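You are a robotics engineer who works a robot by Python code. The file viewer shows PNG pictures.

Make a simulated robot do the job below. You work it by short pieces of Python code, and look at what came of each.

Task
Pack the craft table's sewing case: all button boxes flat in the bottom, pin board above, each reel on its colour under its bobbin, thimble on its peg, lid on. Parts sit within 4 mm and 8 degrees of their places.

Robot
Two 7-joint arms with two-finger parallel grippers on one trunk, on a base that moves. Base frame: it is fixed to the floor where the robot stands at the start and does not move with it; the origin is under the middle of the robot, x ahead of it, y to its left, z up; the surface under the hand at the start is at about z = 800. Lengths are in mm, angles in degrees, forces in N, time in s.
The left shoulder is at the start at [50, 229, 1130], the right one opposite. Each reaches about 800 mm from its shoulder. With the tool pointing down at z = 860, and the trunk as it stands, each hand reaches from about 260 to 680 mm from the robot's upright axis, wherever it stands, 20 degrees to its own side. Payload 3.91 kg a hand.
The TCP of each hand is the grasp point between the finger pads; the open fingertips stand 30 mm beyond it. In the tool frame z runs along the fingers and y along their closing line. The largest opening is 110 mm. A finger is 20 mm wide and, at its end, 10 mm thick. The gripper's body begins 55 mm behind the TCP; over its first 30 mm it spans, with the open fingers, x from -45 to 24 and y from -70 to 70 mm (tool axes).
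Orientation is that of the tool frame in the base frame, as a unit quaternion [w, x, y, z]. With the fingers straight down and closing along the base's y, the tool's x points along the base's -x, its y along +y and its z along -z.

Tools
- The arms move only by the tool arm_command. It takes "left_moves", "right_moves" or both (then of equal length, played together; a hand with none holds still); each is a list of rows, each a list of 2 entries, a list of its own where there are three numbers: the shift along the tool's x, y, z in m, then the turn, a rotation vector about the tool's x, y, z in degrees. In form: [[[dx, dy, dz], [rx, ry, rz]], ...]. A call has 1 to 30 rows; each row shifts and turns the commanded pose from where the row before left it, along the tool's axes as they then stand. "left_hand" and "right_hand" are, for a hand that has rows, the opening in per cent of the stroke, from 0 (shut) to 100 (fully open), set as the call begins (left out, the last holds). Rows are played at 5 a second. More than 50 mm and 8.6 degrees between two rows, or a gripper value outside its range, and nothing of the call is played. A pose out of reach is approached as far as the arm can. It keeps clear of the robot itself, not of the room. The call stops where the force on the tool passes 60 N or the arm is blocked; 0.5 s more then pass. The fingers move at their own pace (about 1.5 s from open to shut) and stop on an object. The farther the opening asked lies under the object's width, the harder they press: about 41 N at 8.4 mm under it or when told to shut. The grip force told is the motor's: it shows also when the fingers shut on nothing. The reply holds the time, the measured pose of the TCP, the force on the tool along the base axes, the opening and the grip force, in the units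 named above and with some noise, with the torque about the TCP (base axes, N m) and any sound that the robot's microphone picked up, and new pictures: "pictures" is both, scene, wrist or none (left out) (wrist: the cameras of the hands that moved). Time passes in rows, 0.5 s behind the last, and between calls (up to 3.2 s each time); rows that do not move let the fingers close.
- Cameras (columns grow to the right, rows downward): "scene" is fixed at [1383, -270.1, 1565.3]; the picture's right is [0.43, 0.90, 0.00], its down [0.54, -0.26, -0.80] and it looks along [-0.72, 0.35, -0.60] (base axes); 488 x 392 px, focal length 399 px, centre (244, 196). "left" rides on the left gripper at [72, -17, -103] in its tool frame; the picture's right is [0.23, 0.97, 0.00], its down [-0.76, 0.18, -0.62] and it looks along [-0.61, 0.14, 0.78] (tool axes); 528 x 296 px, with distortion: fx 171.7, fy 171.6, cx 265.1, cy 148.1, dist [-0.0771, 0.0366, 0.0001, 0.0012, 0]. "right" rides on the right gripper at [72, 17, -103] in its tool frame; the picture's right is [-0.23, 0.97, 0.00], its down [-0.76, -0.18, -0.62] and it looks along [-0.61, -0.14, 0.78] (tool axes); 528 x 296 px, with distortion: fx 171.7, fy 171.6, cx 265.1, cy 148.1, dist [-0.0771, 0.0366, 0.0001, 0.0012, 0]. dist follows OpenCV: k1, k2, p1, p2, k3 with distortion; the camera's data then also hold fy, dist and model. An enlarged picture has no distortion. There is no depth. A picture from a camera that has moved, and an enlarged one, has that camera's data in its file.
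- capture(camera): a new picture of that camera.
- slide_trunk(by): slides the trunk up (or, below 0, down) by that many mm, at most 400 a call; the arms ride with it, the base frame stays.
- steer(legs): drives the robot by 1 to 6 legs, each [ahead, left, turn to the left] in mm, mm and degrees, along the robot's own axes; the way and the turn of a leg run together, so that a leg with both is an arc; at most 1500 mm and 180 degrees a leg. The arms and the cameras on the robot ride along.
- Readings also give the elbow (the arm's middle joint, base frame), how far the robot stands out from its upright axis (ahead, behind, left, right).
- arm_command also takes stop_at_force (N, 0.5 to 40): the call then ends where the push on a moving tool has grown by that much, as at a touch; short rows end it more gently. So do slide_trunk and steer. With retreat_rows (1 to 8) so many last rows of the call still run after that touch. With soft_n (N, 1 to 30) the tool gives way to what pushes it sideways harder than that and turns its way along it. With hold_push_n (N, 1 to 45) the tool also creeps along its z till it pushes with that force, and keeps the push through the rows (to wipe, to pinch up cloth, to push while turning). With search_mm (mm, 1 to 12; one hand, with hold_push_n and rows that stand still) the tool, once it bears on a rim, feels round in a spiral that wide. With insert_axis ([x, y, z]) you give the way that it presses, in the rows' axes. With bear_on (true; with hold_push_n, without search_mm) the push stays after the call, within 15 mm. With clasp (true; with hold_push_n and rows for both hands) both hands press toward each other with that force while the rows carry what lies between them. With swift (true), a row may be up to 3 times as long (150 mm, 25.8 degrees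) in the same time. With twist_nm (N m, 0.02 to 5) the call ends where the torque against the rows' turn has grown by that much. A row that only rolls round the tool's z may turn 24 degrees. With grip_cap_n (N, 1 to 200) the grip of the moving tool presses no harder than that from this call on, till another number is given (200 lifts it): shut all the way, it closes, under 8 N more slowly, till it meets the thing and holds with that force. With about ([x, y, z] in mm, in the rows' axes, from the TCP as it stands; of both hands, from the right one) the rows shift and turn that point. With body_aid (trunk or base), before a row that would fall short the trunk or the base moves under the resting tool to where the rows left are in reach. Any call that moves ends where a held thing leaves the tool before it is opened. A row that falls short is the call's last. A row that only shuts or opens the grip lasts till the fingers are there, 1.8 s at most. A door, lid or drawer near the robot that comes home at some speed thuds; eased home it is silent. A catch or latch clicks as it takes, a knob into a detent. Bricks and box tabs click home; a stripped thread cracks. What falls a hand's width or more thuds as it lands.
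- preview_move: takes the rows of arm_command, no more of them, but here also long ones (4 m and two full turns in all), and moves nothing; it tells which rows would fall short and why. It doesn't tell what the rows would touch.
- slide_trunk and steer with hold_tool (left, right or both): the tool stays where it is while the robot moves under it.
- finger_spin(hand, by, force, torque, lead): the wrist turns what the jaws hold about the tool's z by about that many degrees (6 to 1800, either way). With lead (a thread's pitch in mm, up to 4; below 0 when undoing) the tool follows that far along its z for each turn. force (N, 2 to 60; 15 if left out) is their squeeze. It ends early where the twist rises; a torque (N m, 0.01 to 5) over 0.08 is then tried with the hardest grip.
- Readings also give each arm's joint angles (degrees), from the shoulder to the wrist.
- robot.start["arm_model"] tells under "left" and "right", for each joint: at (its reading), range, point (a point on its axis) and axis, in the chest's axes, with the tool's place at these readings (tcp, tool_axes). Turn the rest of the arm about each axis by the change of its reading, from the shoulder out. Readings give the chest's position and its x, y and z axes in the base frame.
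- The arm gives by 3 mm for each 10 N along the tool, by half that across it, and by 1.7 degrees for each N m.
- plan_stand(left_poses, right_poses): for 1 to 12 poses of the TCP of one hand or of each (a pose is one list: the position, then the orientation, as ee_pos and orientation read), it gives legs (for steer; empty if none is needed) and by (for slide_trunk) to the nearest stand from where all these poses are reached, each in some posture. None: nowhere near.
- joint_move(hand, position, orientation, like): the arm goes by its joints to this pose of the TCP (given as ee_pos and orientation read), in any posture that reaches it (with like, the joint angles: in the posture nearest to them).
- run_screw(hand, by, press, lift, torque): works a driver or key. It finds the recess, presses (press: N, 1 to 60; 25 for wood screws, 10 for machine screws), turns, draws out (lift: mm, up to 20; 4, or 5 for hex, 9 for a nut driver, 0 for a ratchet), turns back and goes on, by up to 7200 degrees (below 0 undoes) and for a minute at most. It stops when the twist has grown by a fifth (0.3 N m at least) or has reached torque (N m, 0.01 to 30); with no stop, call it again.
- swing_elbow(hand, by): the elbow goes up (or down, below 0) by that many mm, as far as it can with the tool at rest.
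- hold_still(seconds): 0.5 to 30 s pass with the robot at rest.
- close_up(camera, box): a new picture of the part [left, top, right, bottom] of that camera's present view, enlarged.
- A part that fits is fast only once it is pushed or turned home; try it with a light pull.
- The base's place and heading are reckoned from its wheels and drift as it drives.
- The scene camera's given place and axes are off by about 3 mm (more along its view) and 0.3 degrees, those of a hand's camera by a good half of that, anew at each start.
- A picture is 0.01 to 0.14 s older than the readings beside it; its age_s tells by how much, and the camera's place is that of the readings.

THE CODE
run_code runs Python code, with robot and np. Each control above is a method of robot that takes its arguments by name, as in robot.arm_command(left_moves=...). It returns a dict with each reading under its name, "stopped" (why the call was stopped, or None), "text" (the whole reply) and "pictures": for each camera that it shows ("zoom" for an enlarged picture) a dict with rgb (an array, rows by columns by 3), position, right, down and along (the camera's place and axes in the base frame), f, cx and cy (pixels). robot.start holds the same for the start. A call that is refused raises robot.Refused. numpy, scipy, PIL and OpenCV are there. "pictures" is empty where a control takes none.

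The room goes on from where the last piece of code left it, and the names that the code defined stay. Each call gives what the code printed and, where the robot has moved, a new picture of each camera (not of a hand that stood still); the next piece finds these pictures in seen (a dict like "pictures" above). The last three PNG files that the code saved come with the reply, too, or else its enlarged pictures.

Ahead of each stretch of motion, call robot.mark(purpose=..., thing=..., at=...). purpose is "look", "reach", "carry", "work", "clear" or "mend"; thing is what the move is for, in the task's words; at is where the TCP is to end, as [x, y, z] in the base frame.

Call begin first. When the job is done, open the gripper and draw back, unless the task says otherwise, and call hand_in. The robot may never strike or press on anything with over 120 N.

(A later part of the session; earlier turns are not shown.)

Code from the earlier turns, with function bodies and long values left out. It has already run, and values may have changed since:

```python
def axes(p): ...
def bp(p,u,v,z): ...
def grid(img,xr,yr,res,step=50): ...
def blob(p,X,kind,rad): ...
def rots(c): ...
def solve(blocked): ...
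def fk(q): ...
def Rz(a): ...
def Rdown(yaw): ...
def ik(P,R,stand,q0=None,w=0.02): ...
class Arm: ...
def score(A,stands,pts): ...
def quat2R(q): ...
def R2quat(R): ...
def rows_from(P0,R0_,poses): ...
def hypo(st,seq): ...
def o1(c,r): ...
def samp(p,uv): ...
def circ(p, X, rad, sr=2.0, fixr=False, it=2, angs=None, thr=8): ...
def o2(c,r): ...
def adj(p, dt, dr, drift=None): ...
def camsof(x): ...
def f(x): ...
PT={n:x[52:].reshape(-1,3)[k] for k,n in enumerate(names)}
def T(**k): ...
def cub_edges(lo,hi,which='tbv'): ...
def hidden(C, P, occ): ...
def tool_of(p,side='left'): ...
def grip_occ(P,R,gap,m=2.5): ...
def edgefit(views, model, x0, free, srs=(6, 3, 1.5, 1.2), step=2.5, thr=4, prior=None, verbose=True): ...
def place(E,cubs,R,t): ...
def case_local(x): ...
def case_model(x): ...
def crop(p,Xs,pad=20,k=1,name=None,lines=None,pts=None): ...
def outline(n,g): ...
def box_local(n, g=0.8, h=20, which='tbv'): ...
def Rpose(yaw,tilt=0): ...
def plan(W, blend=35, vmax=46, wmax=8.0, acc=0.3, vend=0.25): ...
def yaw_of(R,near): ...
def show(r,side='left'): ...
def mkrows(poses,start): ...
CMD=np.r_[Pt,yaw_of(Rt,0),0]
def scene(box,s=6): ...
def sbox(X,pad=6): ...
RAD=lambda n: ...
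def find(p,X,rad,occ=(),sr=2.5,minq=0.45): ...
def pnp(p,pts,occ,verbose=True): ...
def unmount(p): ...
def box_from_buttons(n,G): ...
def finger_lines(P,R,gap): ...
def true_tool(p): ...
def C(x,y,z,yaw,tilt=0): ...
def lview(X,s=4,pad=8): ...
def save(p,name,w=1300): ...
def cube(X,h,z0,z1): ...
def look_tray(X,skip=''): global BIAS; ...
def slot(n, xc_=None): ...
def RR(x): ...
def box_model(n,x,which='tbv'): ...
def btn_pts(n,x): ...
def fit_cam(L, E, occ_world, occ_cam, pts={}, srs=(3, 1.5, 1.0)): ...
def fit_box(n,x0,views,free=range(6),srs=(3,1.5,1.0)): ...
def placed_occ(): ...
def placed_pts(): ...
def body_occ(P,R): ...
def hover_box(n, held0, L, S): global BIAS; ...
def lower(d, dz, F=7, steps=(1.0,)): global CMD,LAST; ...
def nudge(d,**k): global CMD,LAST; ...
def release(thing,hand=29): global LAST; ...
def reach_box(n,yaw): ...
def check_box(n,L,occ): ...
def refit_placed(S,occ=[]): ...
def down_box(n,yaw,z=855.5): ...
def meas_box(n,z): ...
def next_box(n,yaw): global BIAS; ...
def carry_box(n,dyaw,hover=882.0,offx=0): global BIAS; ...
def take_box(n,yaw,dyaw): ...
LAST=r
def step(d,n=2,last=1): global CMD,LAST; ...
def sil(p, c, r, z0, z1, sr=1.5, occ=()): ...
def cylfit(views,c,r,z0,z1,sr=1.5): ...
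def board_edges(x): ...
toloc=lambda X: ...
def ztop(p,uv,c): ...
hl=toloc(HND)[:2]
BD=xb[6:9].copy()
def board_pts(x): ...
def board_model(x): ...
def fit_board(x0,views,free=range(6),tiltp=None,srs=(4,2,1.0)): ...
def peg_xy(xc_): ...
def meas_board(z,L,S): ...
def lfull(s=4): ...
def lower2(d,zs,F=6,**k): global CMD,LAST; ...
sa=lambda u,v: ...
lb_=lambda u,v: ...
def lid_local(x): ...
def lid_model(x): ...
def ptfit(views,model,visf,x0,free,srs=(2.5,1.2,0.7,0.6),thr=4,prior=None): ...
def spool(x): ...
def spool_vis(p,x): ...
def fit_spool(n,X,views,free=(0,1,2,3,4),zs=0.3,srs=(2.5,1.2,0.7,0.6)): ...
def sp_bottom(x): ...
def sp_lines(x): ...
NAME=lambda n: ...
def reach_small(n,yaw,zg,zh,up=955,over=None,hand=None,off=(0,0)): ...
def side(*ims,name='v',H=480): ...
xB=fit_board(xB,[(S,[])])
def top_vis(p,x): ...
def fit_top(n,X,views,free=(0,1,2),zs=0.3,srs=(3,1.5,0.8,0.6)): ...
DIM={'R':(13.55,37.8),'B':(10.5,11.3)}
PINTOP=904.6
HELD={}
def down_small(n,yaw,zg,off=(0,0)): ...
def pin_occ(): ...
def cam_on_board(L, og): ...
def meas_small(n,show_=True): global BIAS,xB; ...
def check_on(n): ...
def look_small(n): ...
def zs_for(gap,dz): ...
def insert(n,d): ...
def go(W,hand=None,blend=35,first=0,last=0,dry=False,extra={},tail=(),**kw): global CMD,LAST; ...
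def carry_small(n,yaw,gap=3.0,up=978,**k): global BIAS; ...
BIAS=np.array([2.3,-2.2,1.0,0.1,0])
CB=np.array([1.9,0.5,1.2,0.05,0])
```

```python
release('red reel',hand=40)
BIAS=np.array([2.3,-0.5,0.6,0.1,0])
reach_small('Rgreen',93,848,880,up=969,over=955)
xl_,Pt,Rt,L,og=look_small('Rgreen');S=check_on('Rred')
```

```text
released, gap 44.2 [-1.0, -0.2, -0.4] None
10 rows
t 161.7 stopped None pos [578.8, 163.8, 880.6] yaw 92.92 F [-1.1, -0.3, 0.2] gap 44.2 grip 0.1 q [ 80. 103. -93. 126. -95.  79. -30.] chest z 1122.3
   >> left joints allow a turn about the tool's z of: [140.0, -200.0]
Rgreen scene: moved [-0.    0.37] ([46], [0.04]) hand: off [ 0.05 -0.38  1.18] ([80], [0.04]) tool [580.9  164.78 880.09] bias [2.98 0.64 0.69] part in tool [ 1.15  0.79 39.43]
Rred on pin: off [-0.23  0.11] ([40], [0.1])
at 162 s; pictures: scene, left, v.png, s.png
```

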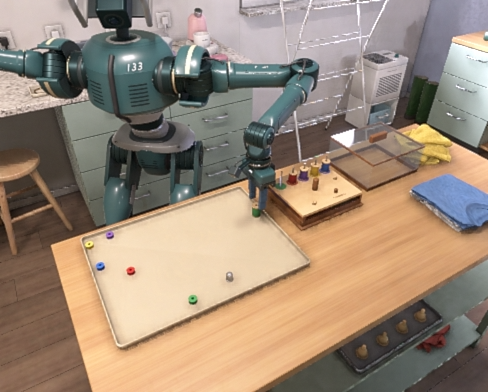

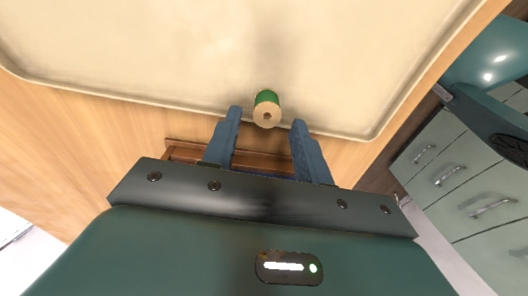

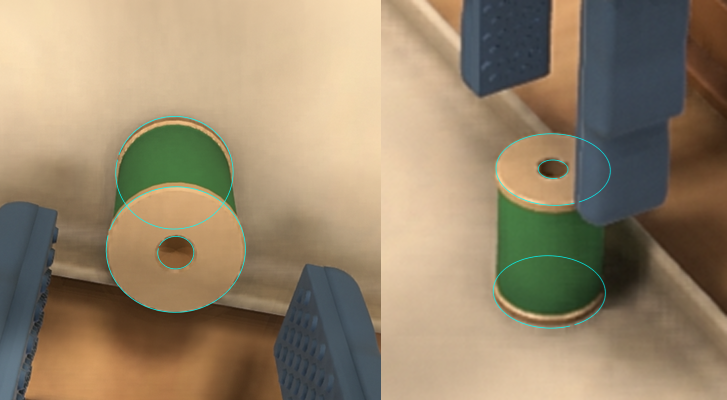

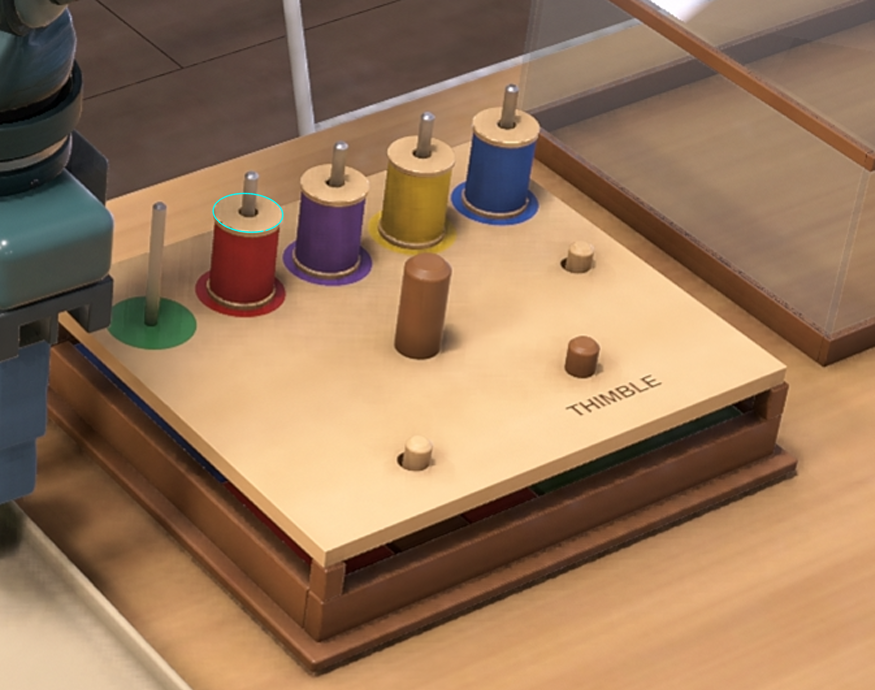

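```python
BIAS=np.array([2.7,0.1,0.6,0.05,0]);CB=np.array([2.0,0.5,0.4,0.0,0])
down_small('Rgreen',93,848)
xt,pin=carry_small('Rgreen',95)
```

```text
4 rows
t 162.8 stopped None pos [576.6, 162.7, 846.9] yaw 92.92 F [0.0, -0.2, -0.6] gap 44.2 grip 0.1 q [  75.  100.  -96.  124. -100.   72.  -29.] chest z 1127.9
   >> left joints allow a turn about the tool's z of: [140.0, -200.0]
Rgreen scene: moved [0. 0.] ([0], [None]) hand: off [0.01 0.21 1.49] ([80], [0.05]) tool [580.09 163.48 846.33] bias [ 2.56 -0.06 -1.07] part in tool [-0.15 -0.15  5.67]
15 rows
t 166.4 stopped None pos [537.3, 266.2, 952.1] yaw 95.11 F [0.1, -0.3, 0.3] gap 25.6 grip 41.2 q [ 87. 125. -86. 128. -88.  90. -49.] chest z 1128.7
   >> left joints allow a turn about the tool's z of: [120.0, -220.0]
  n [249] med|r| [0.03]
   board [581.91 358.22 848.96   5.15   0.05  -0.03] ['Dgreen', 'H1', 'H2'] err 0.27
   board shift [ 0. -0. -0.]
  n [162] med|r| [0.02]
   board [582.26 355.08 850.28   5.05   0.05  -0.03] ['Dgreen', 'H1'] err 1.65
   tool [538.63 268.98 951.21] bias [2.48 2.03 0.54 0.09 0.  ] tilt [ 0.03 -0.2 ] in tool [-0.1   0.37  5.67]
   top L [538.26 269.03 945.54] ([63], [0.04]) both [538.24 269.07 945.48] ([63, 5], [0.04, 0.74])
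   pin-part [-0.55 -1.49] bottom z 907.71
at 166 s; pictures: scene, left, v.png
```

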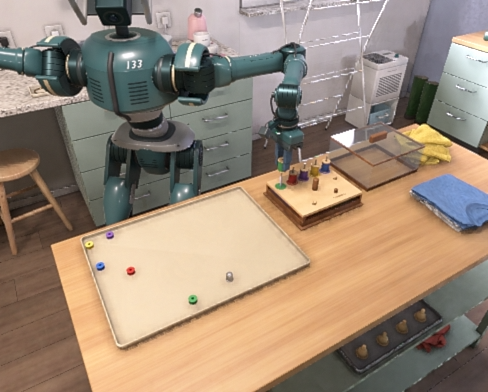

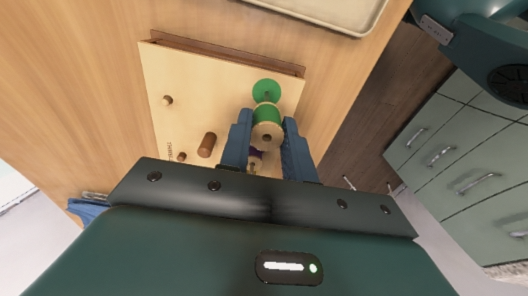

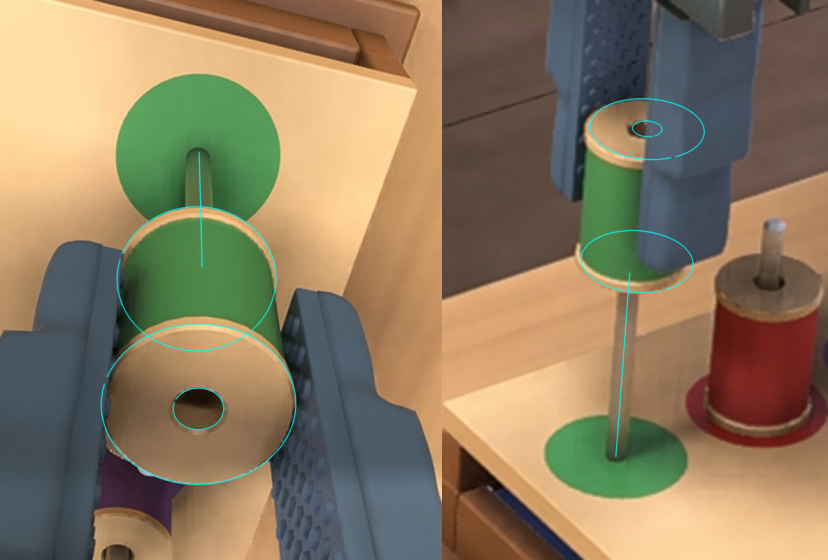

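```python
BD[2]=7.9
def board_model(x):
    a,b,t=BD;cubs=[((-a,-b,-t),(a,b,0)),((*(hl-10),-1),(*(hl+10),38))]
    return place(cub_edges((-a,-b,-t),(a,b,0),'tbv'),cubs,RR(x),np.array(x[:3]))
def cam_on_board(L,og):
    Pt,Rt=true_tool(L);x0=xB.copy();oc=[o for o in pin_occ() if o[3][0]>10]
    B=board_pts(x0);ds=[]
    for k,X in B.items():
        u=find(L,X,RAD(k),og+oc+board_model(x0)[1][1:],3.5)
        if u is not None: ds.append(bp(L,*u,X[2])[:2]-X[:2])
    if ds: x0[:2]+=np.median(ds,0)
    x=fit_board(x0,[(L,og+oc)],tiltp=xB[4:6],srs=(1.5,1.0,0.8))
    R=RR(xB)@RR(x).T;q=dict(L);q['position']=R@(L['position']-x[:3])+xB[:3];q['right'],q['down'],q['along']=(R@axes(L).T).T
    HELD['Lc']=q;return q
xt,pin=meas_small('Rgreen')
crop(HELD['Lc'],cube(xB,118,841,849),0,0.6,'l',lines=board_model(xB)[0],pts=list(board_pts(xB).values()));
```

```text
n [411] med|r| [0.06]
   board [581.87 358.29 848.96   5.13   0.05  -0.03] ['Dgreen', 'H1', 'H2'] err 0.1
   board shift [-0.04  0.07 -0.02]
  n [234] med|r| [0.04]
   board [582.11 356.81 850.32   5.03   0.05  -0.03] ['Dgreen', 'H1'] err 0.13
   tool [538.82 267.24 951.17] bias [2.67 0.28 0.5  0.11 0.  ] tilt [ 0.03 -0.2 ] in tool [-0.1   0.37  5.67]
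   top L [538.45 267.28 945.5 ] ([63], [0.04]) both [538.56 266.99 945.94] ([63, 6], [0.04, 0.03])
   pin-part [-0.81  0.43] bottom z 907.92
at 166 s; pictures: v.png, l.png
```

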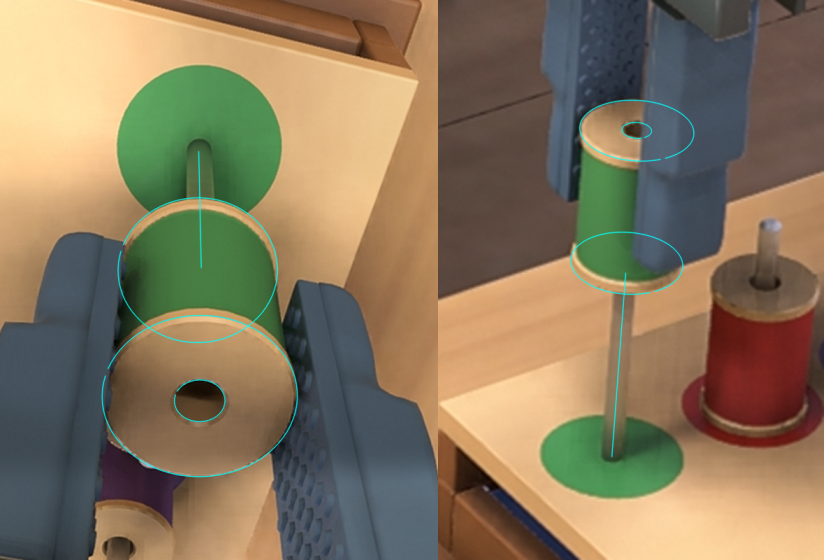

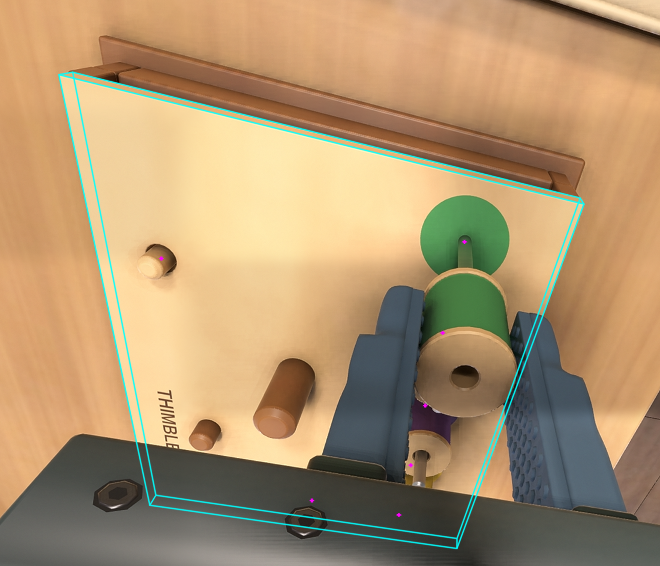

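```python
xt,pin=insert('Rgreen',[-0.55,0.35])
```

```text
t 170.0 stopped None pos [537.3, 267.7, 893.1] yaw 95.27 F [0.7, -0.3, 3.2] gap 25.6 grip 41.1 q [ 85. 124. -96. 127. -94.  80. -48.] chest z 1126.3
   >> left joints allow a turn about the tool's z of: [120.0, -220.0]
  n [381] med|r| [0.06]
   board [581.86 358.3  848.96   5.13   0.05  -0.03] ['H1', 'H2'] err 0.12
   board shift [-0.05  0.08 -0.03]
  n [197] med|r| [0.08]
   board [580.85 358.42 849.21   5.08   0.05  -0.02] ['H1'] err 0.04
   tool [537.93 267.65 892.51] bias [2.32 0.35 1.55 0.17 0.  ] tilt [ 0.   -0.19] in tool [-0.03  0.33  5.67]
   top L [537.6  267.63 886.84] ([55], [0.09]) both [537.84 266.84 887.87] ([55, 0], [0.06, None])
   pin-part [-0.03  0.33] bottom z 849.55
at 170 s; pictures: scene, left, v.png
```

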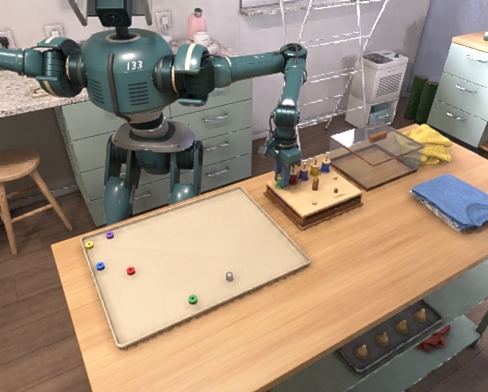

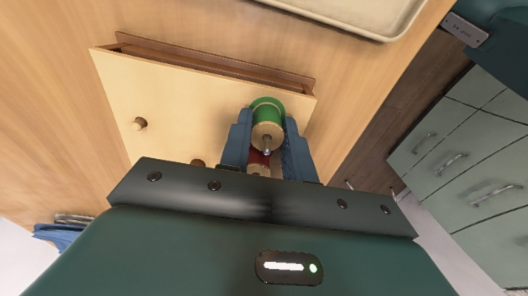

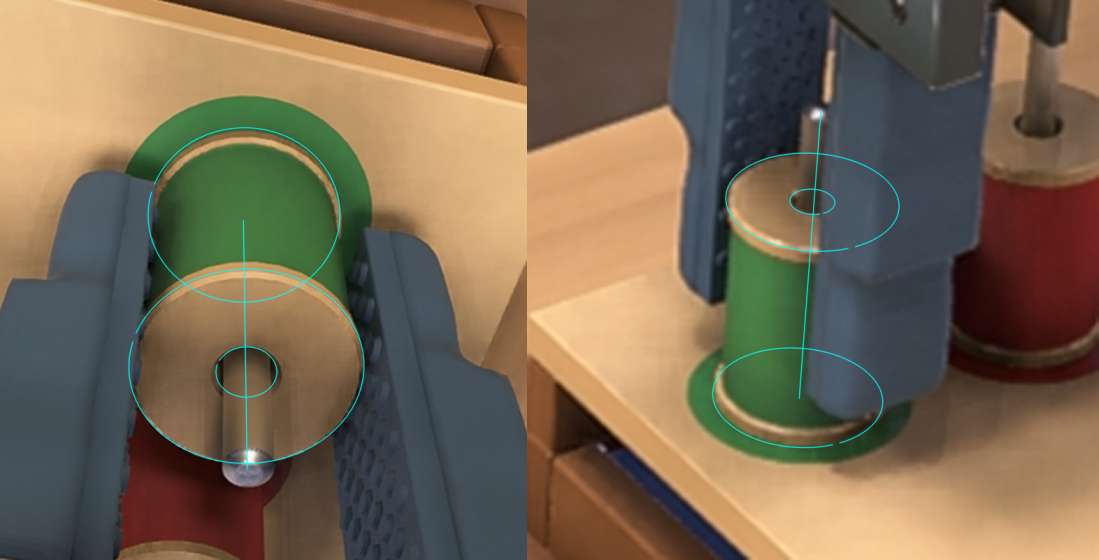

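```python
release('green reel',hand=30)
BIAS=np.array([3.2,-2.0,0.6,0.1,0])
reach_small('Bblue',95,835.5,854,up=967,over=925)
xl_,Pt,Rt,L,og=look_small('Bblue');S=check_on('Rgreen')
```

```text
released, gap 32.6 [-0.1, 1.0, -0.4] None
19 rows
t 174.6 stopped None pos [599.8, -287.2, 854.2] yaw 95.27 F [0.0, 0.0, -0.4] gap 32.6 grip 0.0 q [ 80.  16. -90.  68. -98.  84.   1.] chest z 1126.9
   >> left joints allow a turn about the tool's z of: [170.0, -170.0]
Bblue scene: moved [0.2  0.08] ([9], [0.03]) hand: off [-0.91  1.67  1.56] ([80], [0.04]) tool [ 600.22 -288.06  853.46] bias [ 1.06 -2.02  0.06] part in tool [ 0.11 -2.17 39.08]
Rgreen on pin: off [-0.2   0.27] ([40], [0.08])
at 175 s; pictures: scene, left, v.png, s.png
```

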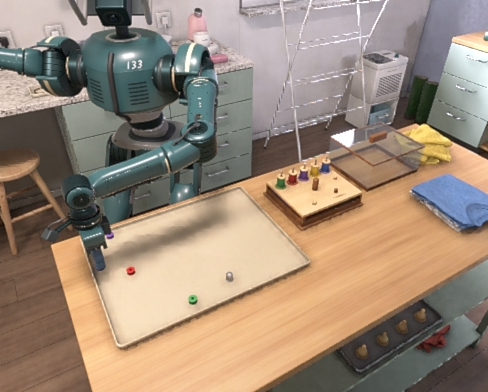

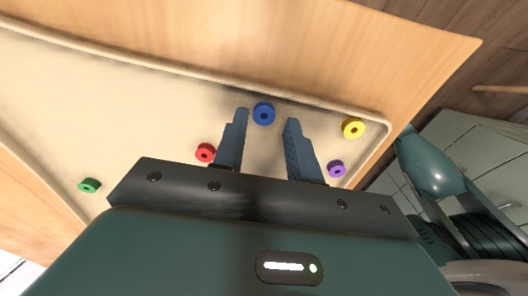

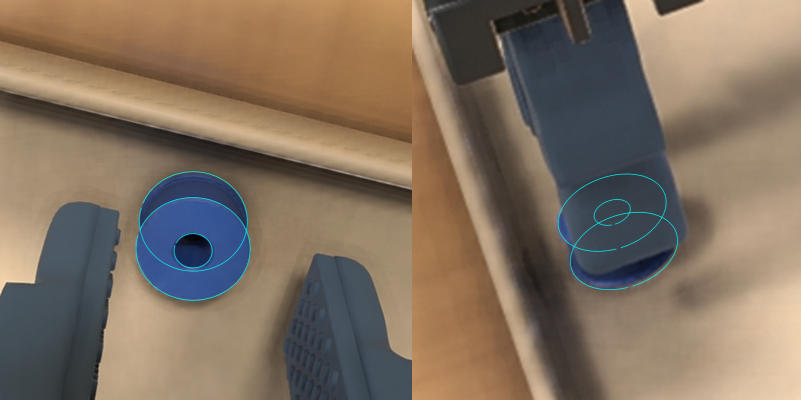

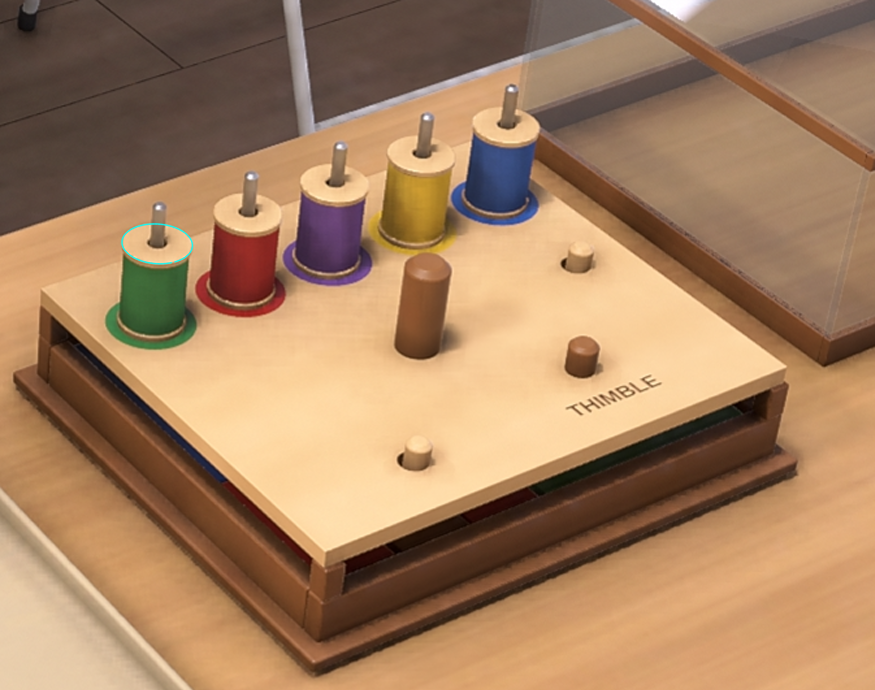

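```python
BIAS=np.array([1.6,-2.0,0.2,0.1,0]);CB=np.array([1.9,0.4,0.4,0.05,0])
down_small('Bblue',95,835.5)
xt,pin=carry_small('Bblue',95)
crop(HELD['Lc'],cube(xB,118,841,849),0,0.6,'l',lines=board_model(xB)[0],pts=list(board_pts(xB).values())+[v+[0,0,55.3] for k,v in board_pts(xB).items() if k[0]=='D']);
```

```text
3 rows
t 175.6 stopped None pos [601.5, -287.7, 836.5] yaw 95.27 F [0.0, 0.6, -1.3] gap 32.6 grip 0.1 q [ 79.  16. -91.  67. -98.  82.   0.] chest z 1126.9
   >> left joints allow a turn about the tool's z of: [170.0, -170.0]
Bblue scene: moved [0. 0.] ([0], [None]) hand: off [-0.72  1.47  1.09] ([80], [0.06]) tool [ 603.   -288.49  836.24] bias [ 2.25 -2.46  0.94] part in tool [-0.55  0.64 21.86]
29 rows
t 182.0 stopped None pos [521.0, 438.2, 942.1] yaw 95.27 F [0.1, 0.3, -0.3] gap 19.8 grip 40.6 q [ 90. 137. -89. 104. -90.  91. -84.] chest z 1127.4
   >> left joints allow a turn about the tool's z of: [80.0, -250.0]
  n [396] med|r| [0.05]
   board [581.87 358.34 848.96   5.12   0.05  -0.03] ['H1', 'H2'] err 0.06
   board shift [-0.04  0.12 -0.03]
  n [128] med|r| [0.02]
   board [581.24 356.63 849.68   5.12   0.04  -0.02] ['H2'] err 0.08
   tool [522.53 439.73 941.38] bias [1.75 1.17 1.02 0.22 0.  ] tilt [ 0.08 -0.14] in tool [-0.61  0.42 21.86]
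   top L [522.09 440.25 919.52] ([59], [0.08]) both [522.25 439.84 920.18] ([61, 33], [0.07, 0.19])
   pin-part [ 0.01 -0.58] bottom z 908.55
at 182 s; pictures: scene, left, v.png, l.png
```

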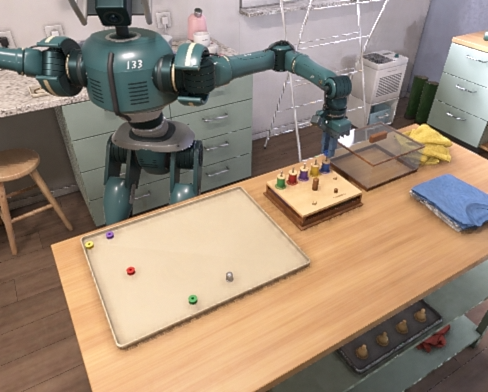

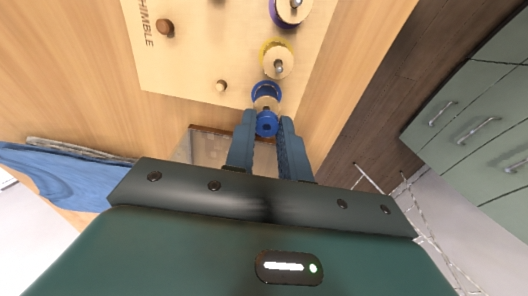

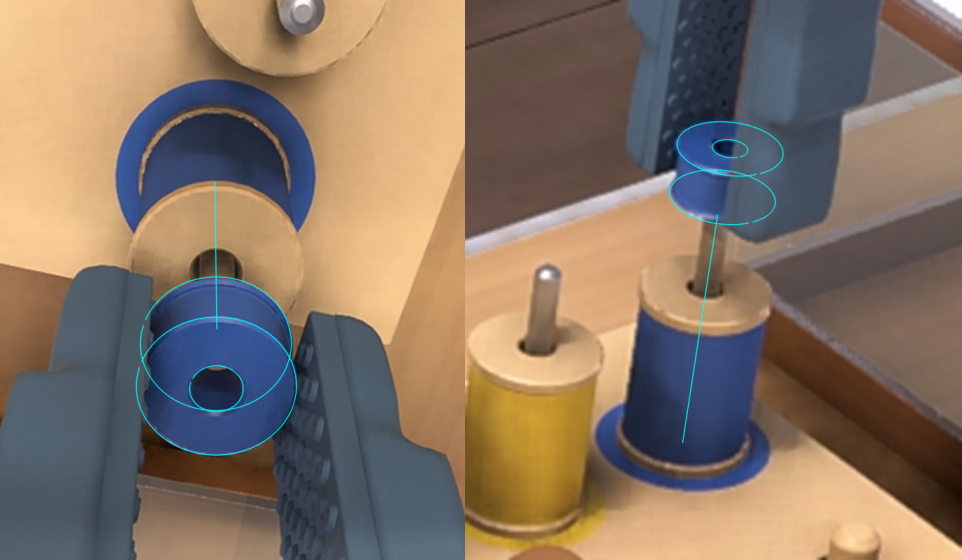

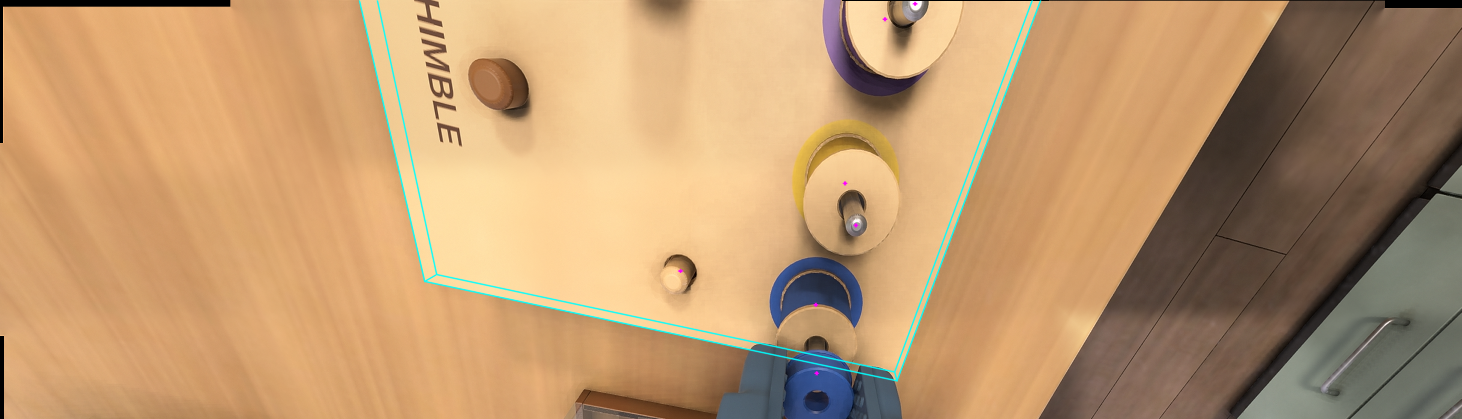

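```python
xt,pin=insert('Bblue',[-0.05,-0.25])
```

```text
t 184.9 stopped stopped in row 10 (left hand): the force on the tool changed by as much as was asked; the commanded pose now lies on the row's line, as far along as the tool got pos [522.3, 437.8, 919.8] yaw 95.27 F [-0.3, 0.6, 0.5] gap 19.8 grip 40.8 q [ 91. 137. -93. 104. -91.  88. -84.] chest z 1127.5
   >> left joints allow a turn about the tool's z of: [80.0, -250.0]
   >> stopped in row 10 (left hand): the force on the tool changed by as much as was asked; the commanded pose now lies on the row's line, as far along as the tool got
  n [396] med|r| [0.06]
   board [581.89 358.32 848.96   5.13   0.05  -0.03] ['H1', 'H2'] err 0.09
   board shift [-0.02  0.1  -0.03]
  n [124] med|r| [0.02]
   board [581.86 356.66 849.74   5.04   0.04  -0.02] ['H2'] err 0.1
   tool [522.96 438.86 919.78] bias [2.22 0.55 1.71 0.2  0.  ] tilt [ 0.09 -0.08] in tool [-0.41  0.61 21.86]
   top L [522.35 439.18 897.91] ([60], [0.09]) both [522.79 438.86 898.76] ([60, 32], [0.11, 0.1])
   pin-part [-0.38  0.45] bottom z 887.04
at 185 s; pictures: scene, left, v.png
```

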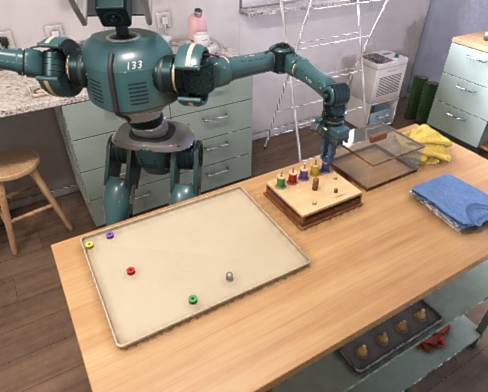

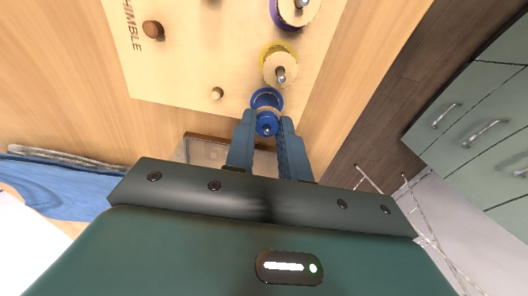

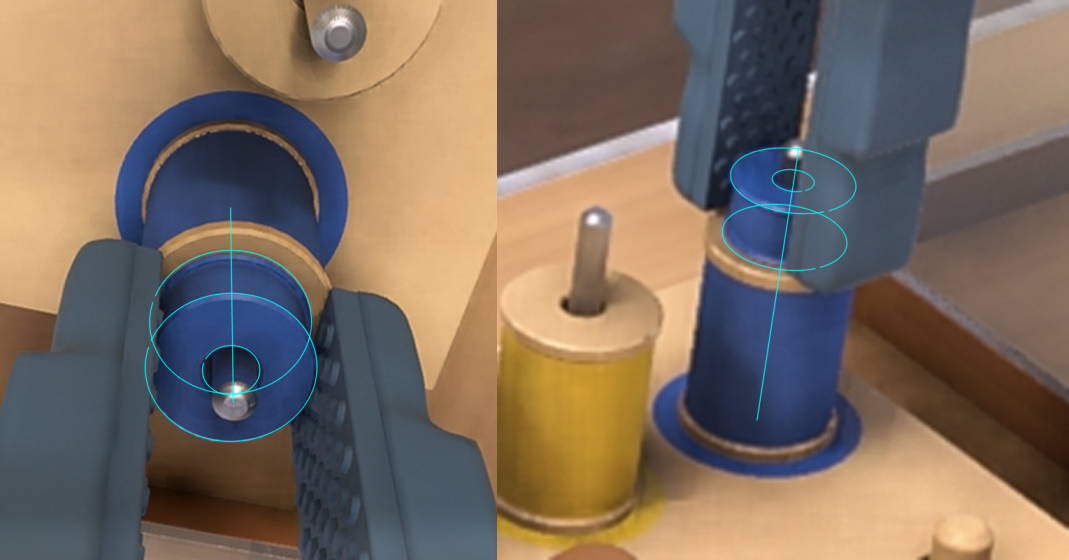

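```python
release('blue bobbin',hand=29)
BIAS=np.array([2.0,-2.5,1.0,0.15,0])
reach_small('Byellow',95,835.5,854,up=967,over=930,off=(0,3))
xl_,Pt,Rt,L,og=look_small('Byellow');S=check_on('Bblue')
```

```text
released, gap 31.6 [-0.3, 0.4, 0.3] None
22 rows
t 190.0 stopped None pos [512.7, -297.8, 855.7] yaw 94.62 F [0.2, 0.0, 0.0] gap 31.6 grip 0.0 q [ 80.  14. -91.  82. -99.  86.  16.] chest z 1125.7
   >> left joints allow a turn about the tool's z of: [180.0, -160.0]
Byellow scene: moved [-0.17 -0.06] ([12], [0.05]) hand: off [0.03 1.49 1.12] ([81], [0.06]) tool [ 513.86 -299.43  854.86] bias [ 3.04 -3.05  1.86] part in tool [ 2.32  1.33 40.58]
Bblue on pin: off [ 0.06 -0.28] ([45], [0.19])
at 190 s; pictures: scene, left, v.png, s.png
```

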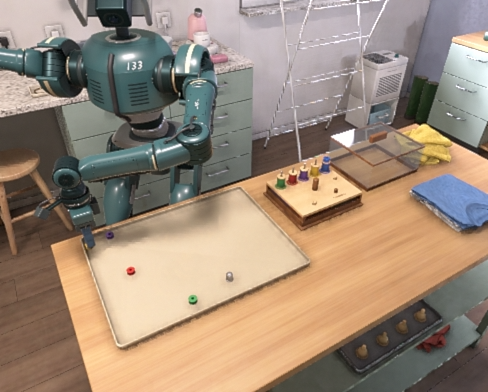

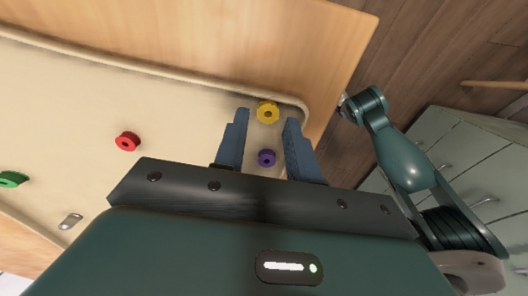

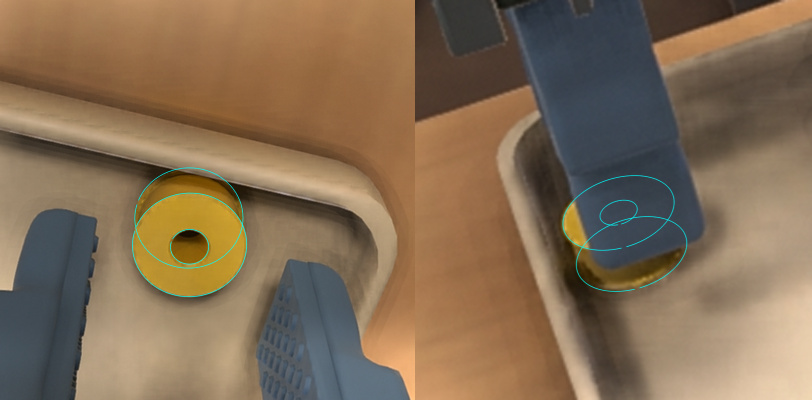

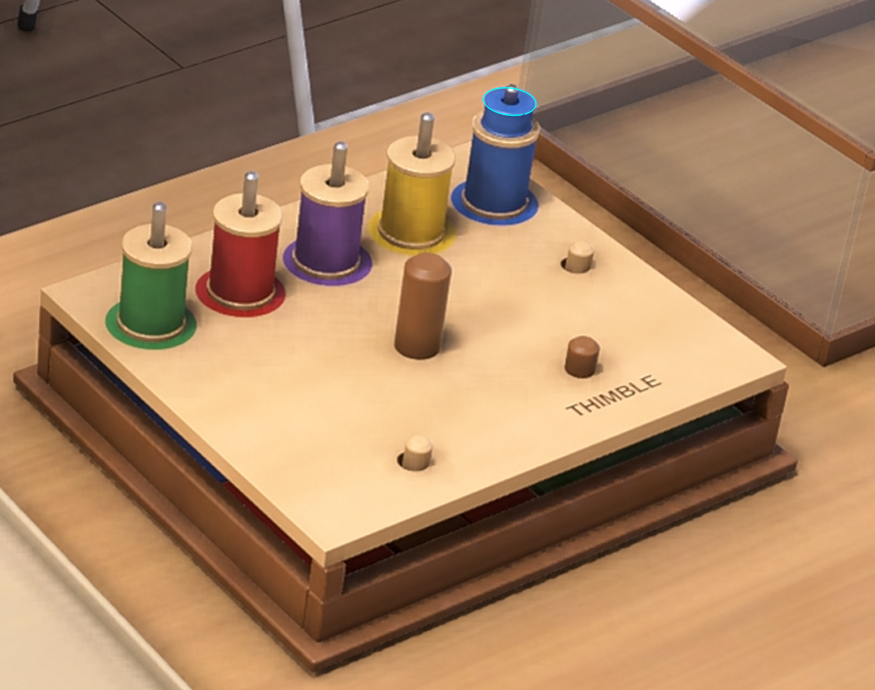

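```python
BIAS=np.array([2.7,-2.9,1.6,0.0,0]);CB=np.array([2.0,0.6,1.3,0.0,0])
down_small('Byellow',95,835.7,off=(0,2.3))
xt,pin=carry_small('Byellow',95)
```

```text
3 rows
t 191.0 stopped None pos [511.7, -298.1, 836.6] yaw 95.19 F [0.0, 0.8, -0.6] gap 31.6 grip 0.1 q [  78.   14.  -92.   81. -101.   84.   17.] chest z 1125.7
   >> left joints allow a turn about the tool's z of: [190.0, -160.0]
Byellow scene: moved [-0.22 -0.12] ([11], [0.03]) hand: off [-0.5   1.56  0.06] ([80], [0.07]) tool [ 512.8  -300.33  836.77] bias [ 2.69 -3.64  2.67] part in tool [ 1.52  0.1  22.5 ]
28 rows
t 197.2 stopped None pos [527.4, 396.1, 941.5] yaw 95.19 F [-0.1, -0.2, -0.6] gap 19.3 grip 41.1 q [ 89. 136. -88. 111. -89.  91. -75.] chest z 1122.3
   >> left joints allow a turn about the tool's z of: [90.0, -240.0]
  n [396] med|r| [0.06]
   board [581.9  358.3  848.96   5.13   0.05  -0.03] ['H1', 'H2'] err 0.07
   board shift [-0.01  0.08 -0.03]
  n [142] med|r| [0.02]
   board [581.96 357.   851.07   5.07  -0.07  -0.02] ['H2'] err 0.08
   tool [527.97 397.15 941.92] bias [ 3.55 -0.32  1.83  0.14  0.  ] tilt [-0.    0.08] in tool [ 1.35  0.59 22.5 ]
   top L [527.51 395.78 919.42] ([59], [0.08]) both [527.71 395.26 920.31] ([60, 33], [0.08, 0.16])
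   pin-part [-1.5  1. ] bottom z 908.57
at 197 s; pictures: scene, left, v.png
```

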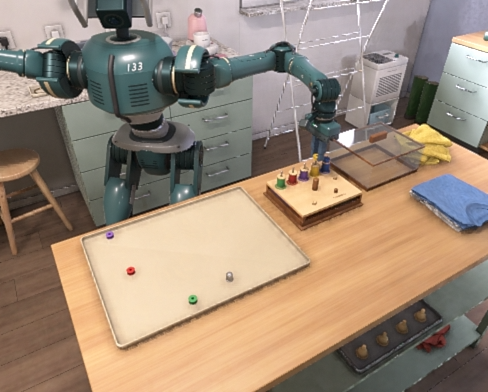

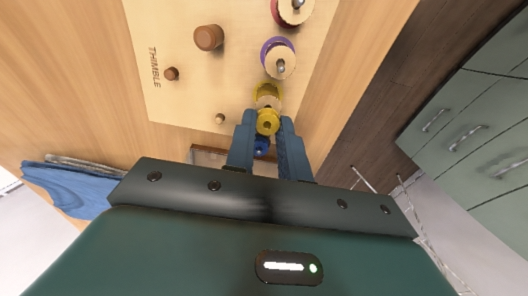

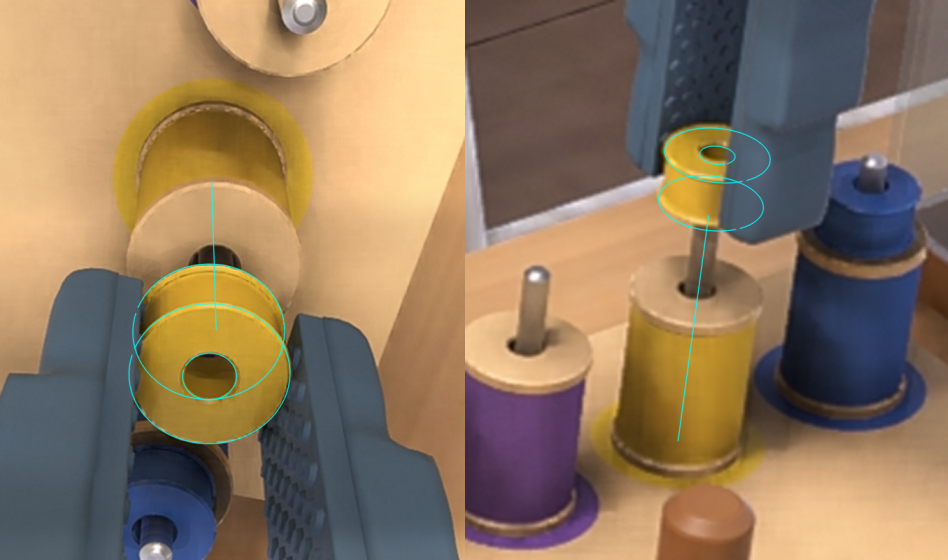

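```python
step([-1.1,0.8,-2.0,0,0],n=2)
xt,pin=meas_small('Byellow')
```

```text
t 198.0 stopped None pos [525.7, 396.9, 939.4] yaw 95.19 F [-0.3, -0.2, -0.2] gap 19.3 grip 40.8 q [ 89. 136. -88. 111. -89.  90. -76.] chest z 1122.3
   >> left joints allow a turn about the tool's z of: [90.0, -250.0]
[88.7, 135.8, -88.3, 111.4, -88.8, 90.4, -75.6]
  n [396] med|r| [0.06]
   board [581.89 358.31 848.96   5.12   0.05  -0.03] ['H1', 'H2'] err 0.11
   board shift [-0.02  0.09 -0.03]
  n [140] med|r| [0.02]
   board [580.38 357.68 850.     5.13  -0.03  -0.03] ['H2'] err 0.07
   tool [526.69 397.9  939.57] bias [ 3.37 -0.37  1.47  0.14  0.  ] tilt [0.04 0.06] in tool [ 1.35  0.61 22.5 ]
   top L [526.22 396.52 917.07] ([59], [0.08]) both [526.42 395.94 918.04] ([60, 33], [0.07, 0.18])
   pin-part [-0.22  0.28] bottom z 906.25
at 198 s; pictures: scene, v.png
```

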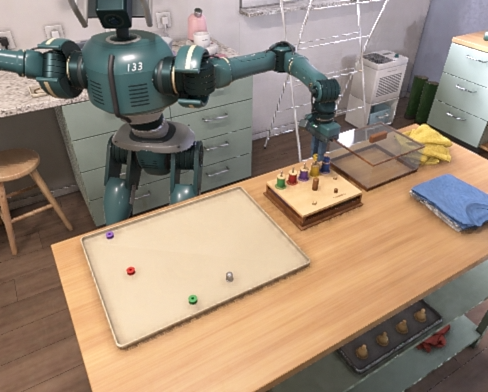

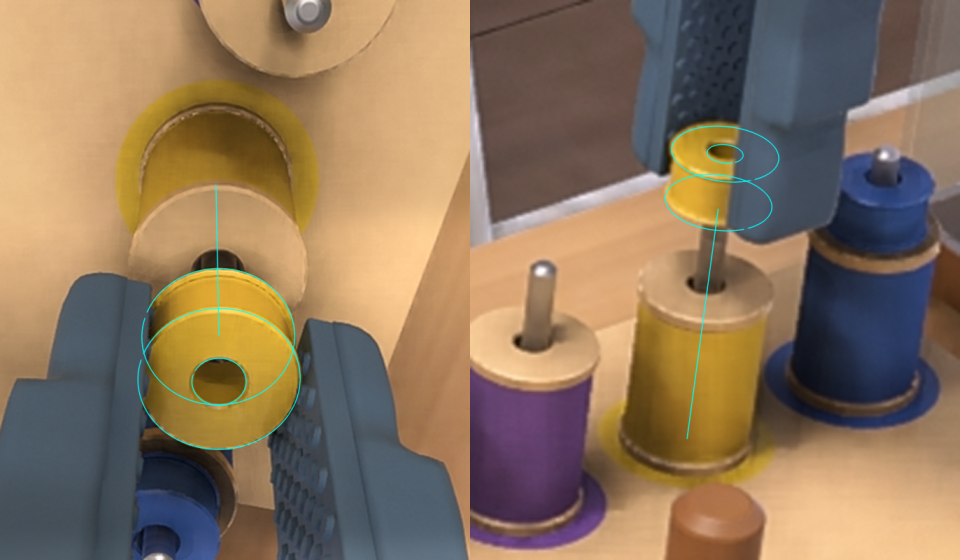

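```python
xt,pin=insert('Byellow',[-0.1,0.3])
```

```text
t 200.1 stopped None pos [525.3, 397.7, 920.8] yaw 95.19 F [0.4, 0.2, 3.3] gap 19.3 grip 41.3 q [ 89. 136. -92. 111. -90.  87. -76.] chest z 1122.3
   >> left joints allow a turn about the tool's z of: [90.0, -240.0]
  n [395] med|r| [0.06]
   board [581.9  358.31 848.96   5.12   0.05  -0.03] ['H1', 'H2'] err 0.13
   board shift [-0.01  0.09 -0.03]
  n [141] med|r| [0.02]
   board [582.29 356.22 850.54   5.13   0.05  -0.03] ['H2'] err 0.11
   tool [525.93 398.31 919.42] bias [ 2.71 -0.26  1.58  0.11  0.  ] tilt [0.14 0.05] in tool [ 1.31  0.59 22.5 ]
   top L [525.52 396.97 896.92] ([58], [0.08]) both [525.91 395.93 898.55] ([59, 35], [0.07, 0.15])
   pin-part [0.39 0.06] bottom z 886.44
at 200 s; pictures: scene, left, v.png
```

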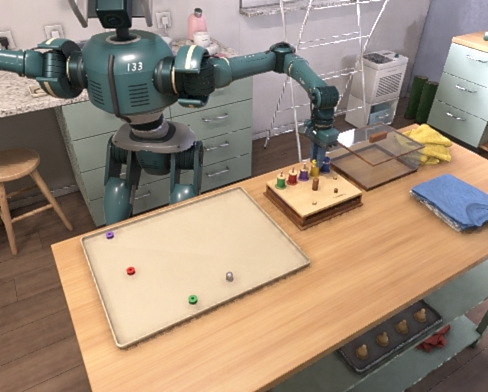

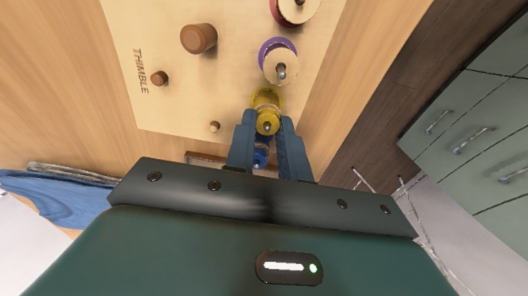

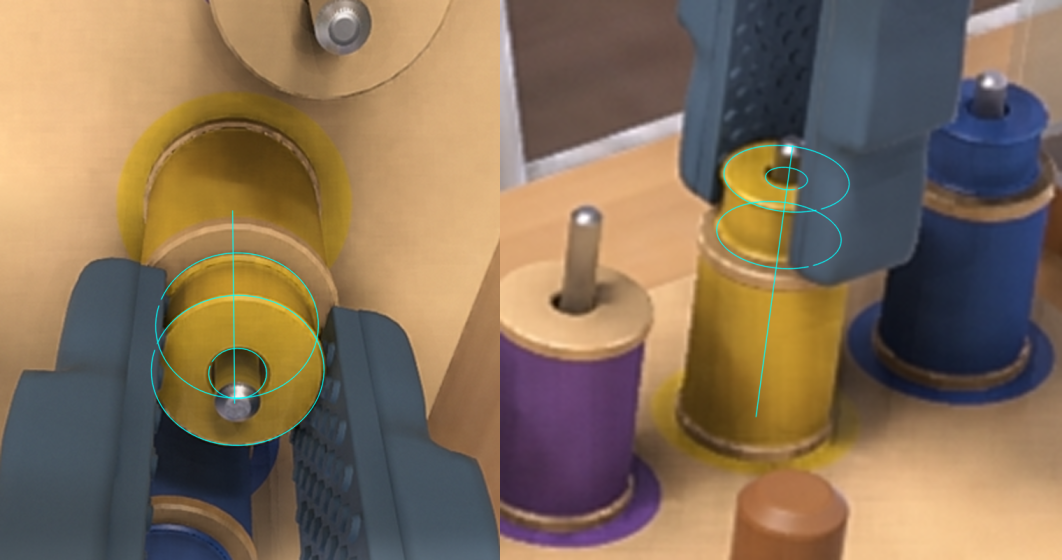

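```python
release('yellow bobbin',hand=29)
BIAS=np.array([2.8,-3.0,1.4,0.1,0])
reach_small('Bpurple',12,835.5,854,up=967,over=930)
xl_,Pt,Rt,L,og=look_small('Bpurple');S=check_on('Byellow')
```

```text
released, gap 31.5 [0.2, -0.3, 0.1] None
20 rows
t 204.9 stopped None pos [496.5, -244.7, 853.6] yaw 12.06 F [0.4, -0.6, 0.2] gap 31.5 grip 0.0 q [  79.   23.  -92.   97. -101.   85.  -60.] chest z 1129.4
   >> left joints allow a turn about the tool's z of: [110.0, -240.0]
Bpurple scene: moved [0.23 0.18] ([74], [0.13]) hand: off [ 2.25  1.88 -0.73] ([81], [0.07]) tool [ 494.4  -245.51  856.44] bias [ 1.41 -2.98  3.84] part in tool [-1.48 -0.34 42.11]
Byellow on pin: off [-0.74 -0.13] ([38], [0.07])
at 205 s; pictures: scene, left, v.png, s.png
```

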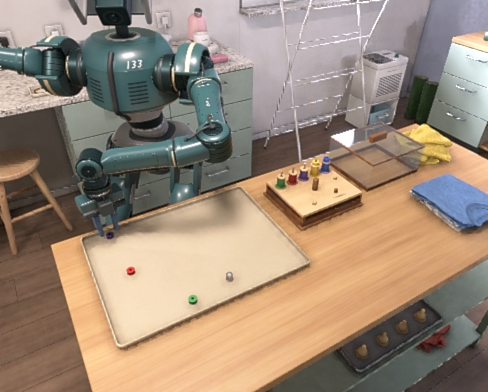

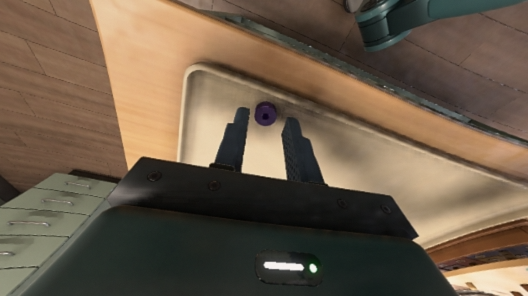

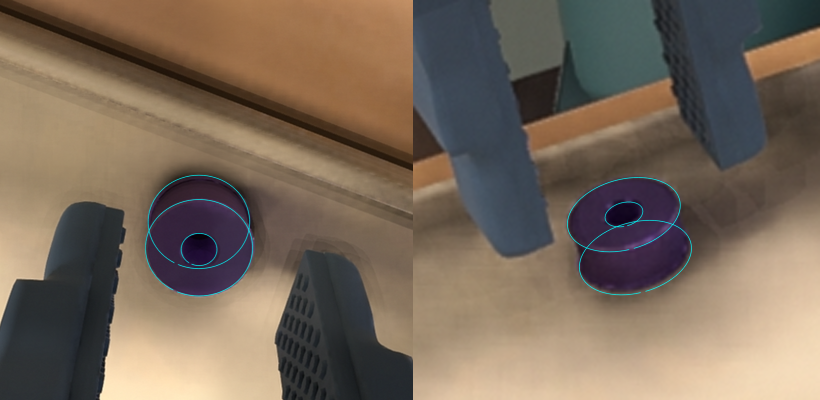

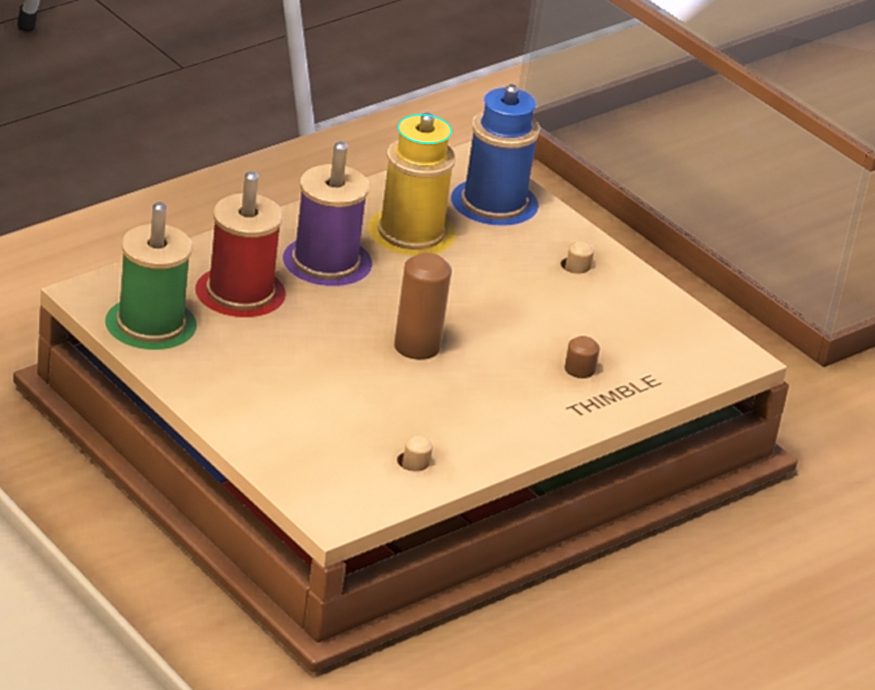

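```python
DIM['B']=(10.44,11.4)
BIAS=np.array([2.2,-2.8,2.2,0.1,0]);CB=np.array([2.6,0.1,1.5,0.1,0])
down_small('Bpurple',12,835.5)
xt,pin=carry_small('Bpurple',95)
```

```text
3 rows
t 205.7 stopped None pos [496.2, -243.1, 836.4] yaw 12.17 F [0.5, 0.6, -0.1] gap 31.5 grip 0.0 q [  77.   23.  -93.   96. -102.   84.  -60.] chest z 1129.4
   >> left joints allow a turn about the tool's z of: [110.0, -250.0]
Bpurple scene: moved [0.18 0.12] ([80], [0.1]) hand: off [ 1.3  -0.02  1.33] ([80], [0.08]) tool [ 495.6  -245.09  834.65] bias [ 2.01 -2.36  1.35] part in tool [-0.16 -0.48 20.32]
26 rows
t 211.5 stopped None pos [531.7, 351.0, 940.4] yaw 94.94 F [0.5, 0.2, 0.2] gap 19.5 grip 40.7 q [ 88. 134. -90. 118. -89.  89. -67.] chest z 1129.2
   >> left joints allow a turn about the tool's z of: [100.0, -240.0]
  n [395] med|r| [0.06]
   board [581.9  358.27 848.96   5.13   0.05  -0.03] ['H1', 'H2'] err 0.07
   board shift [-0.01  0.06 -0.02]
  n [163] med|r| [0.02]
   board [580.11 356.96 851.42   5.1    0.07   0.12] ['H1', 'H2'] err 0.08
   tool [531.21 352.98 939.62] bias [ 3.42 -0.29  1.79 -0.03  0.  ] tilt [0.23 0.02] in tool [-0.35  0.26 20.32]
   top L [531.01 353.31 919.29] ([59], [0.08]) both [531.02 353.29 919.36] ([60, 25], [0.08, 0.22])
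   pin-part [-1.09  0.19] bottom z 907.92
at 212 s; pictures: scene, left, v.png
```

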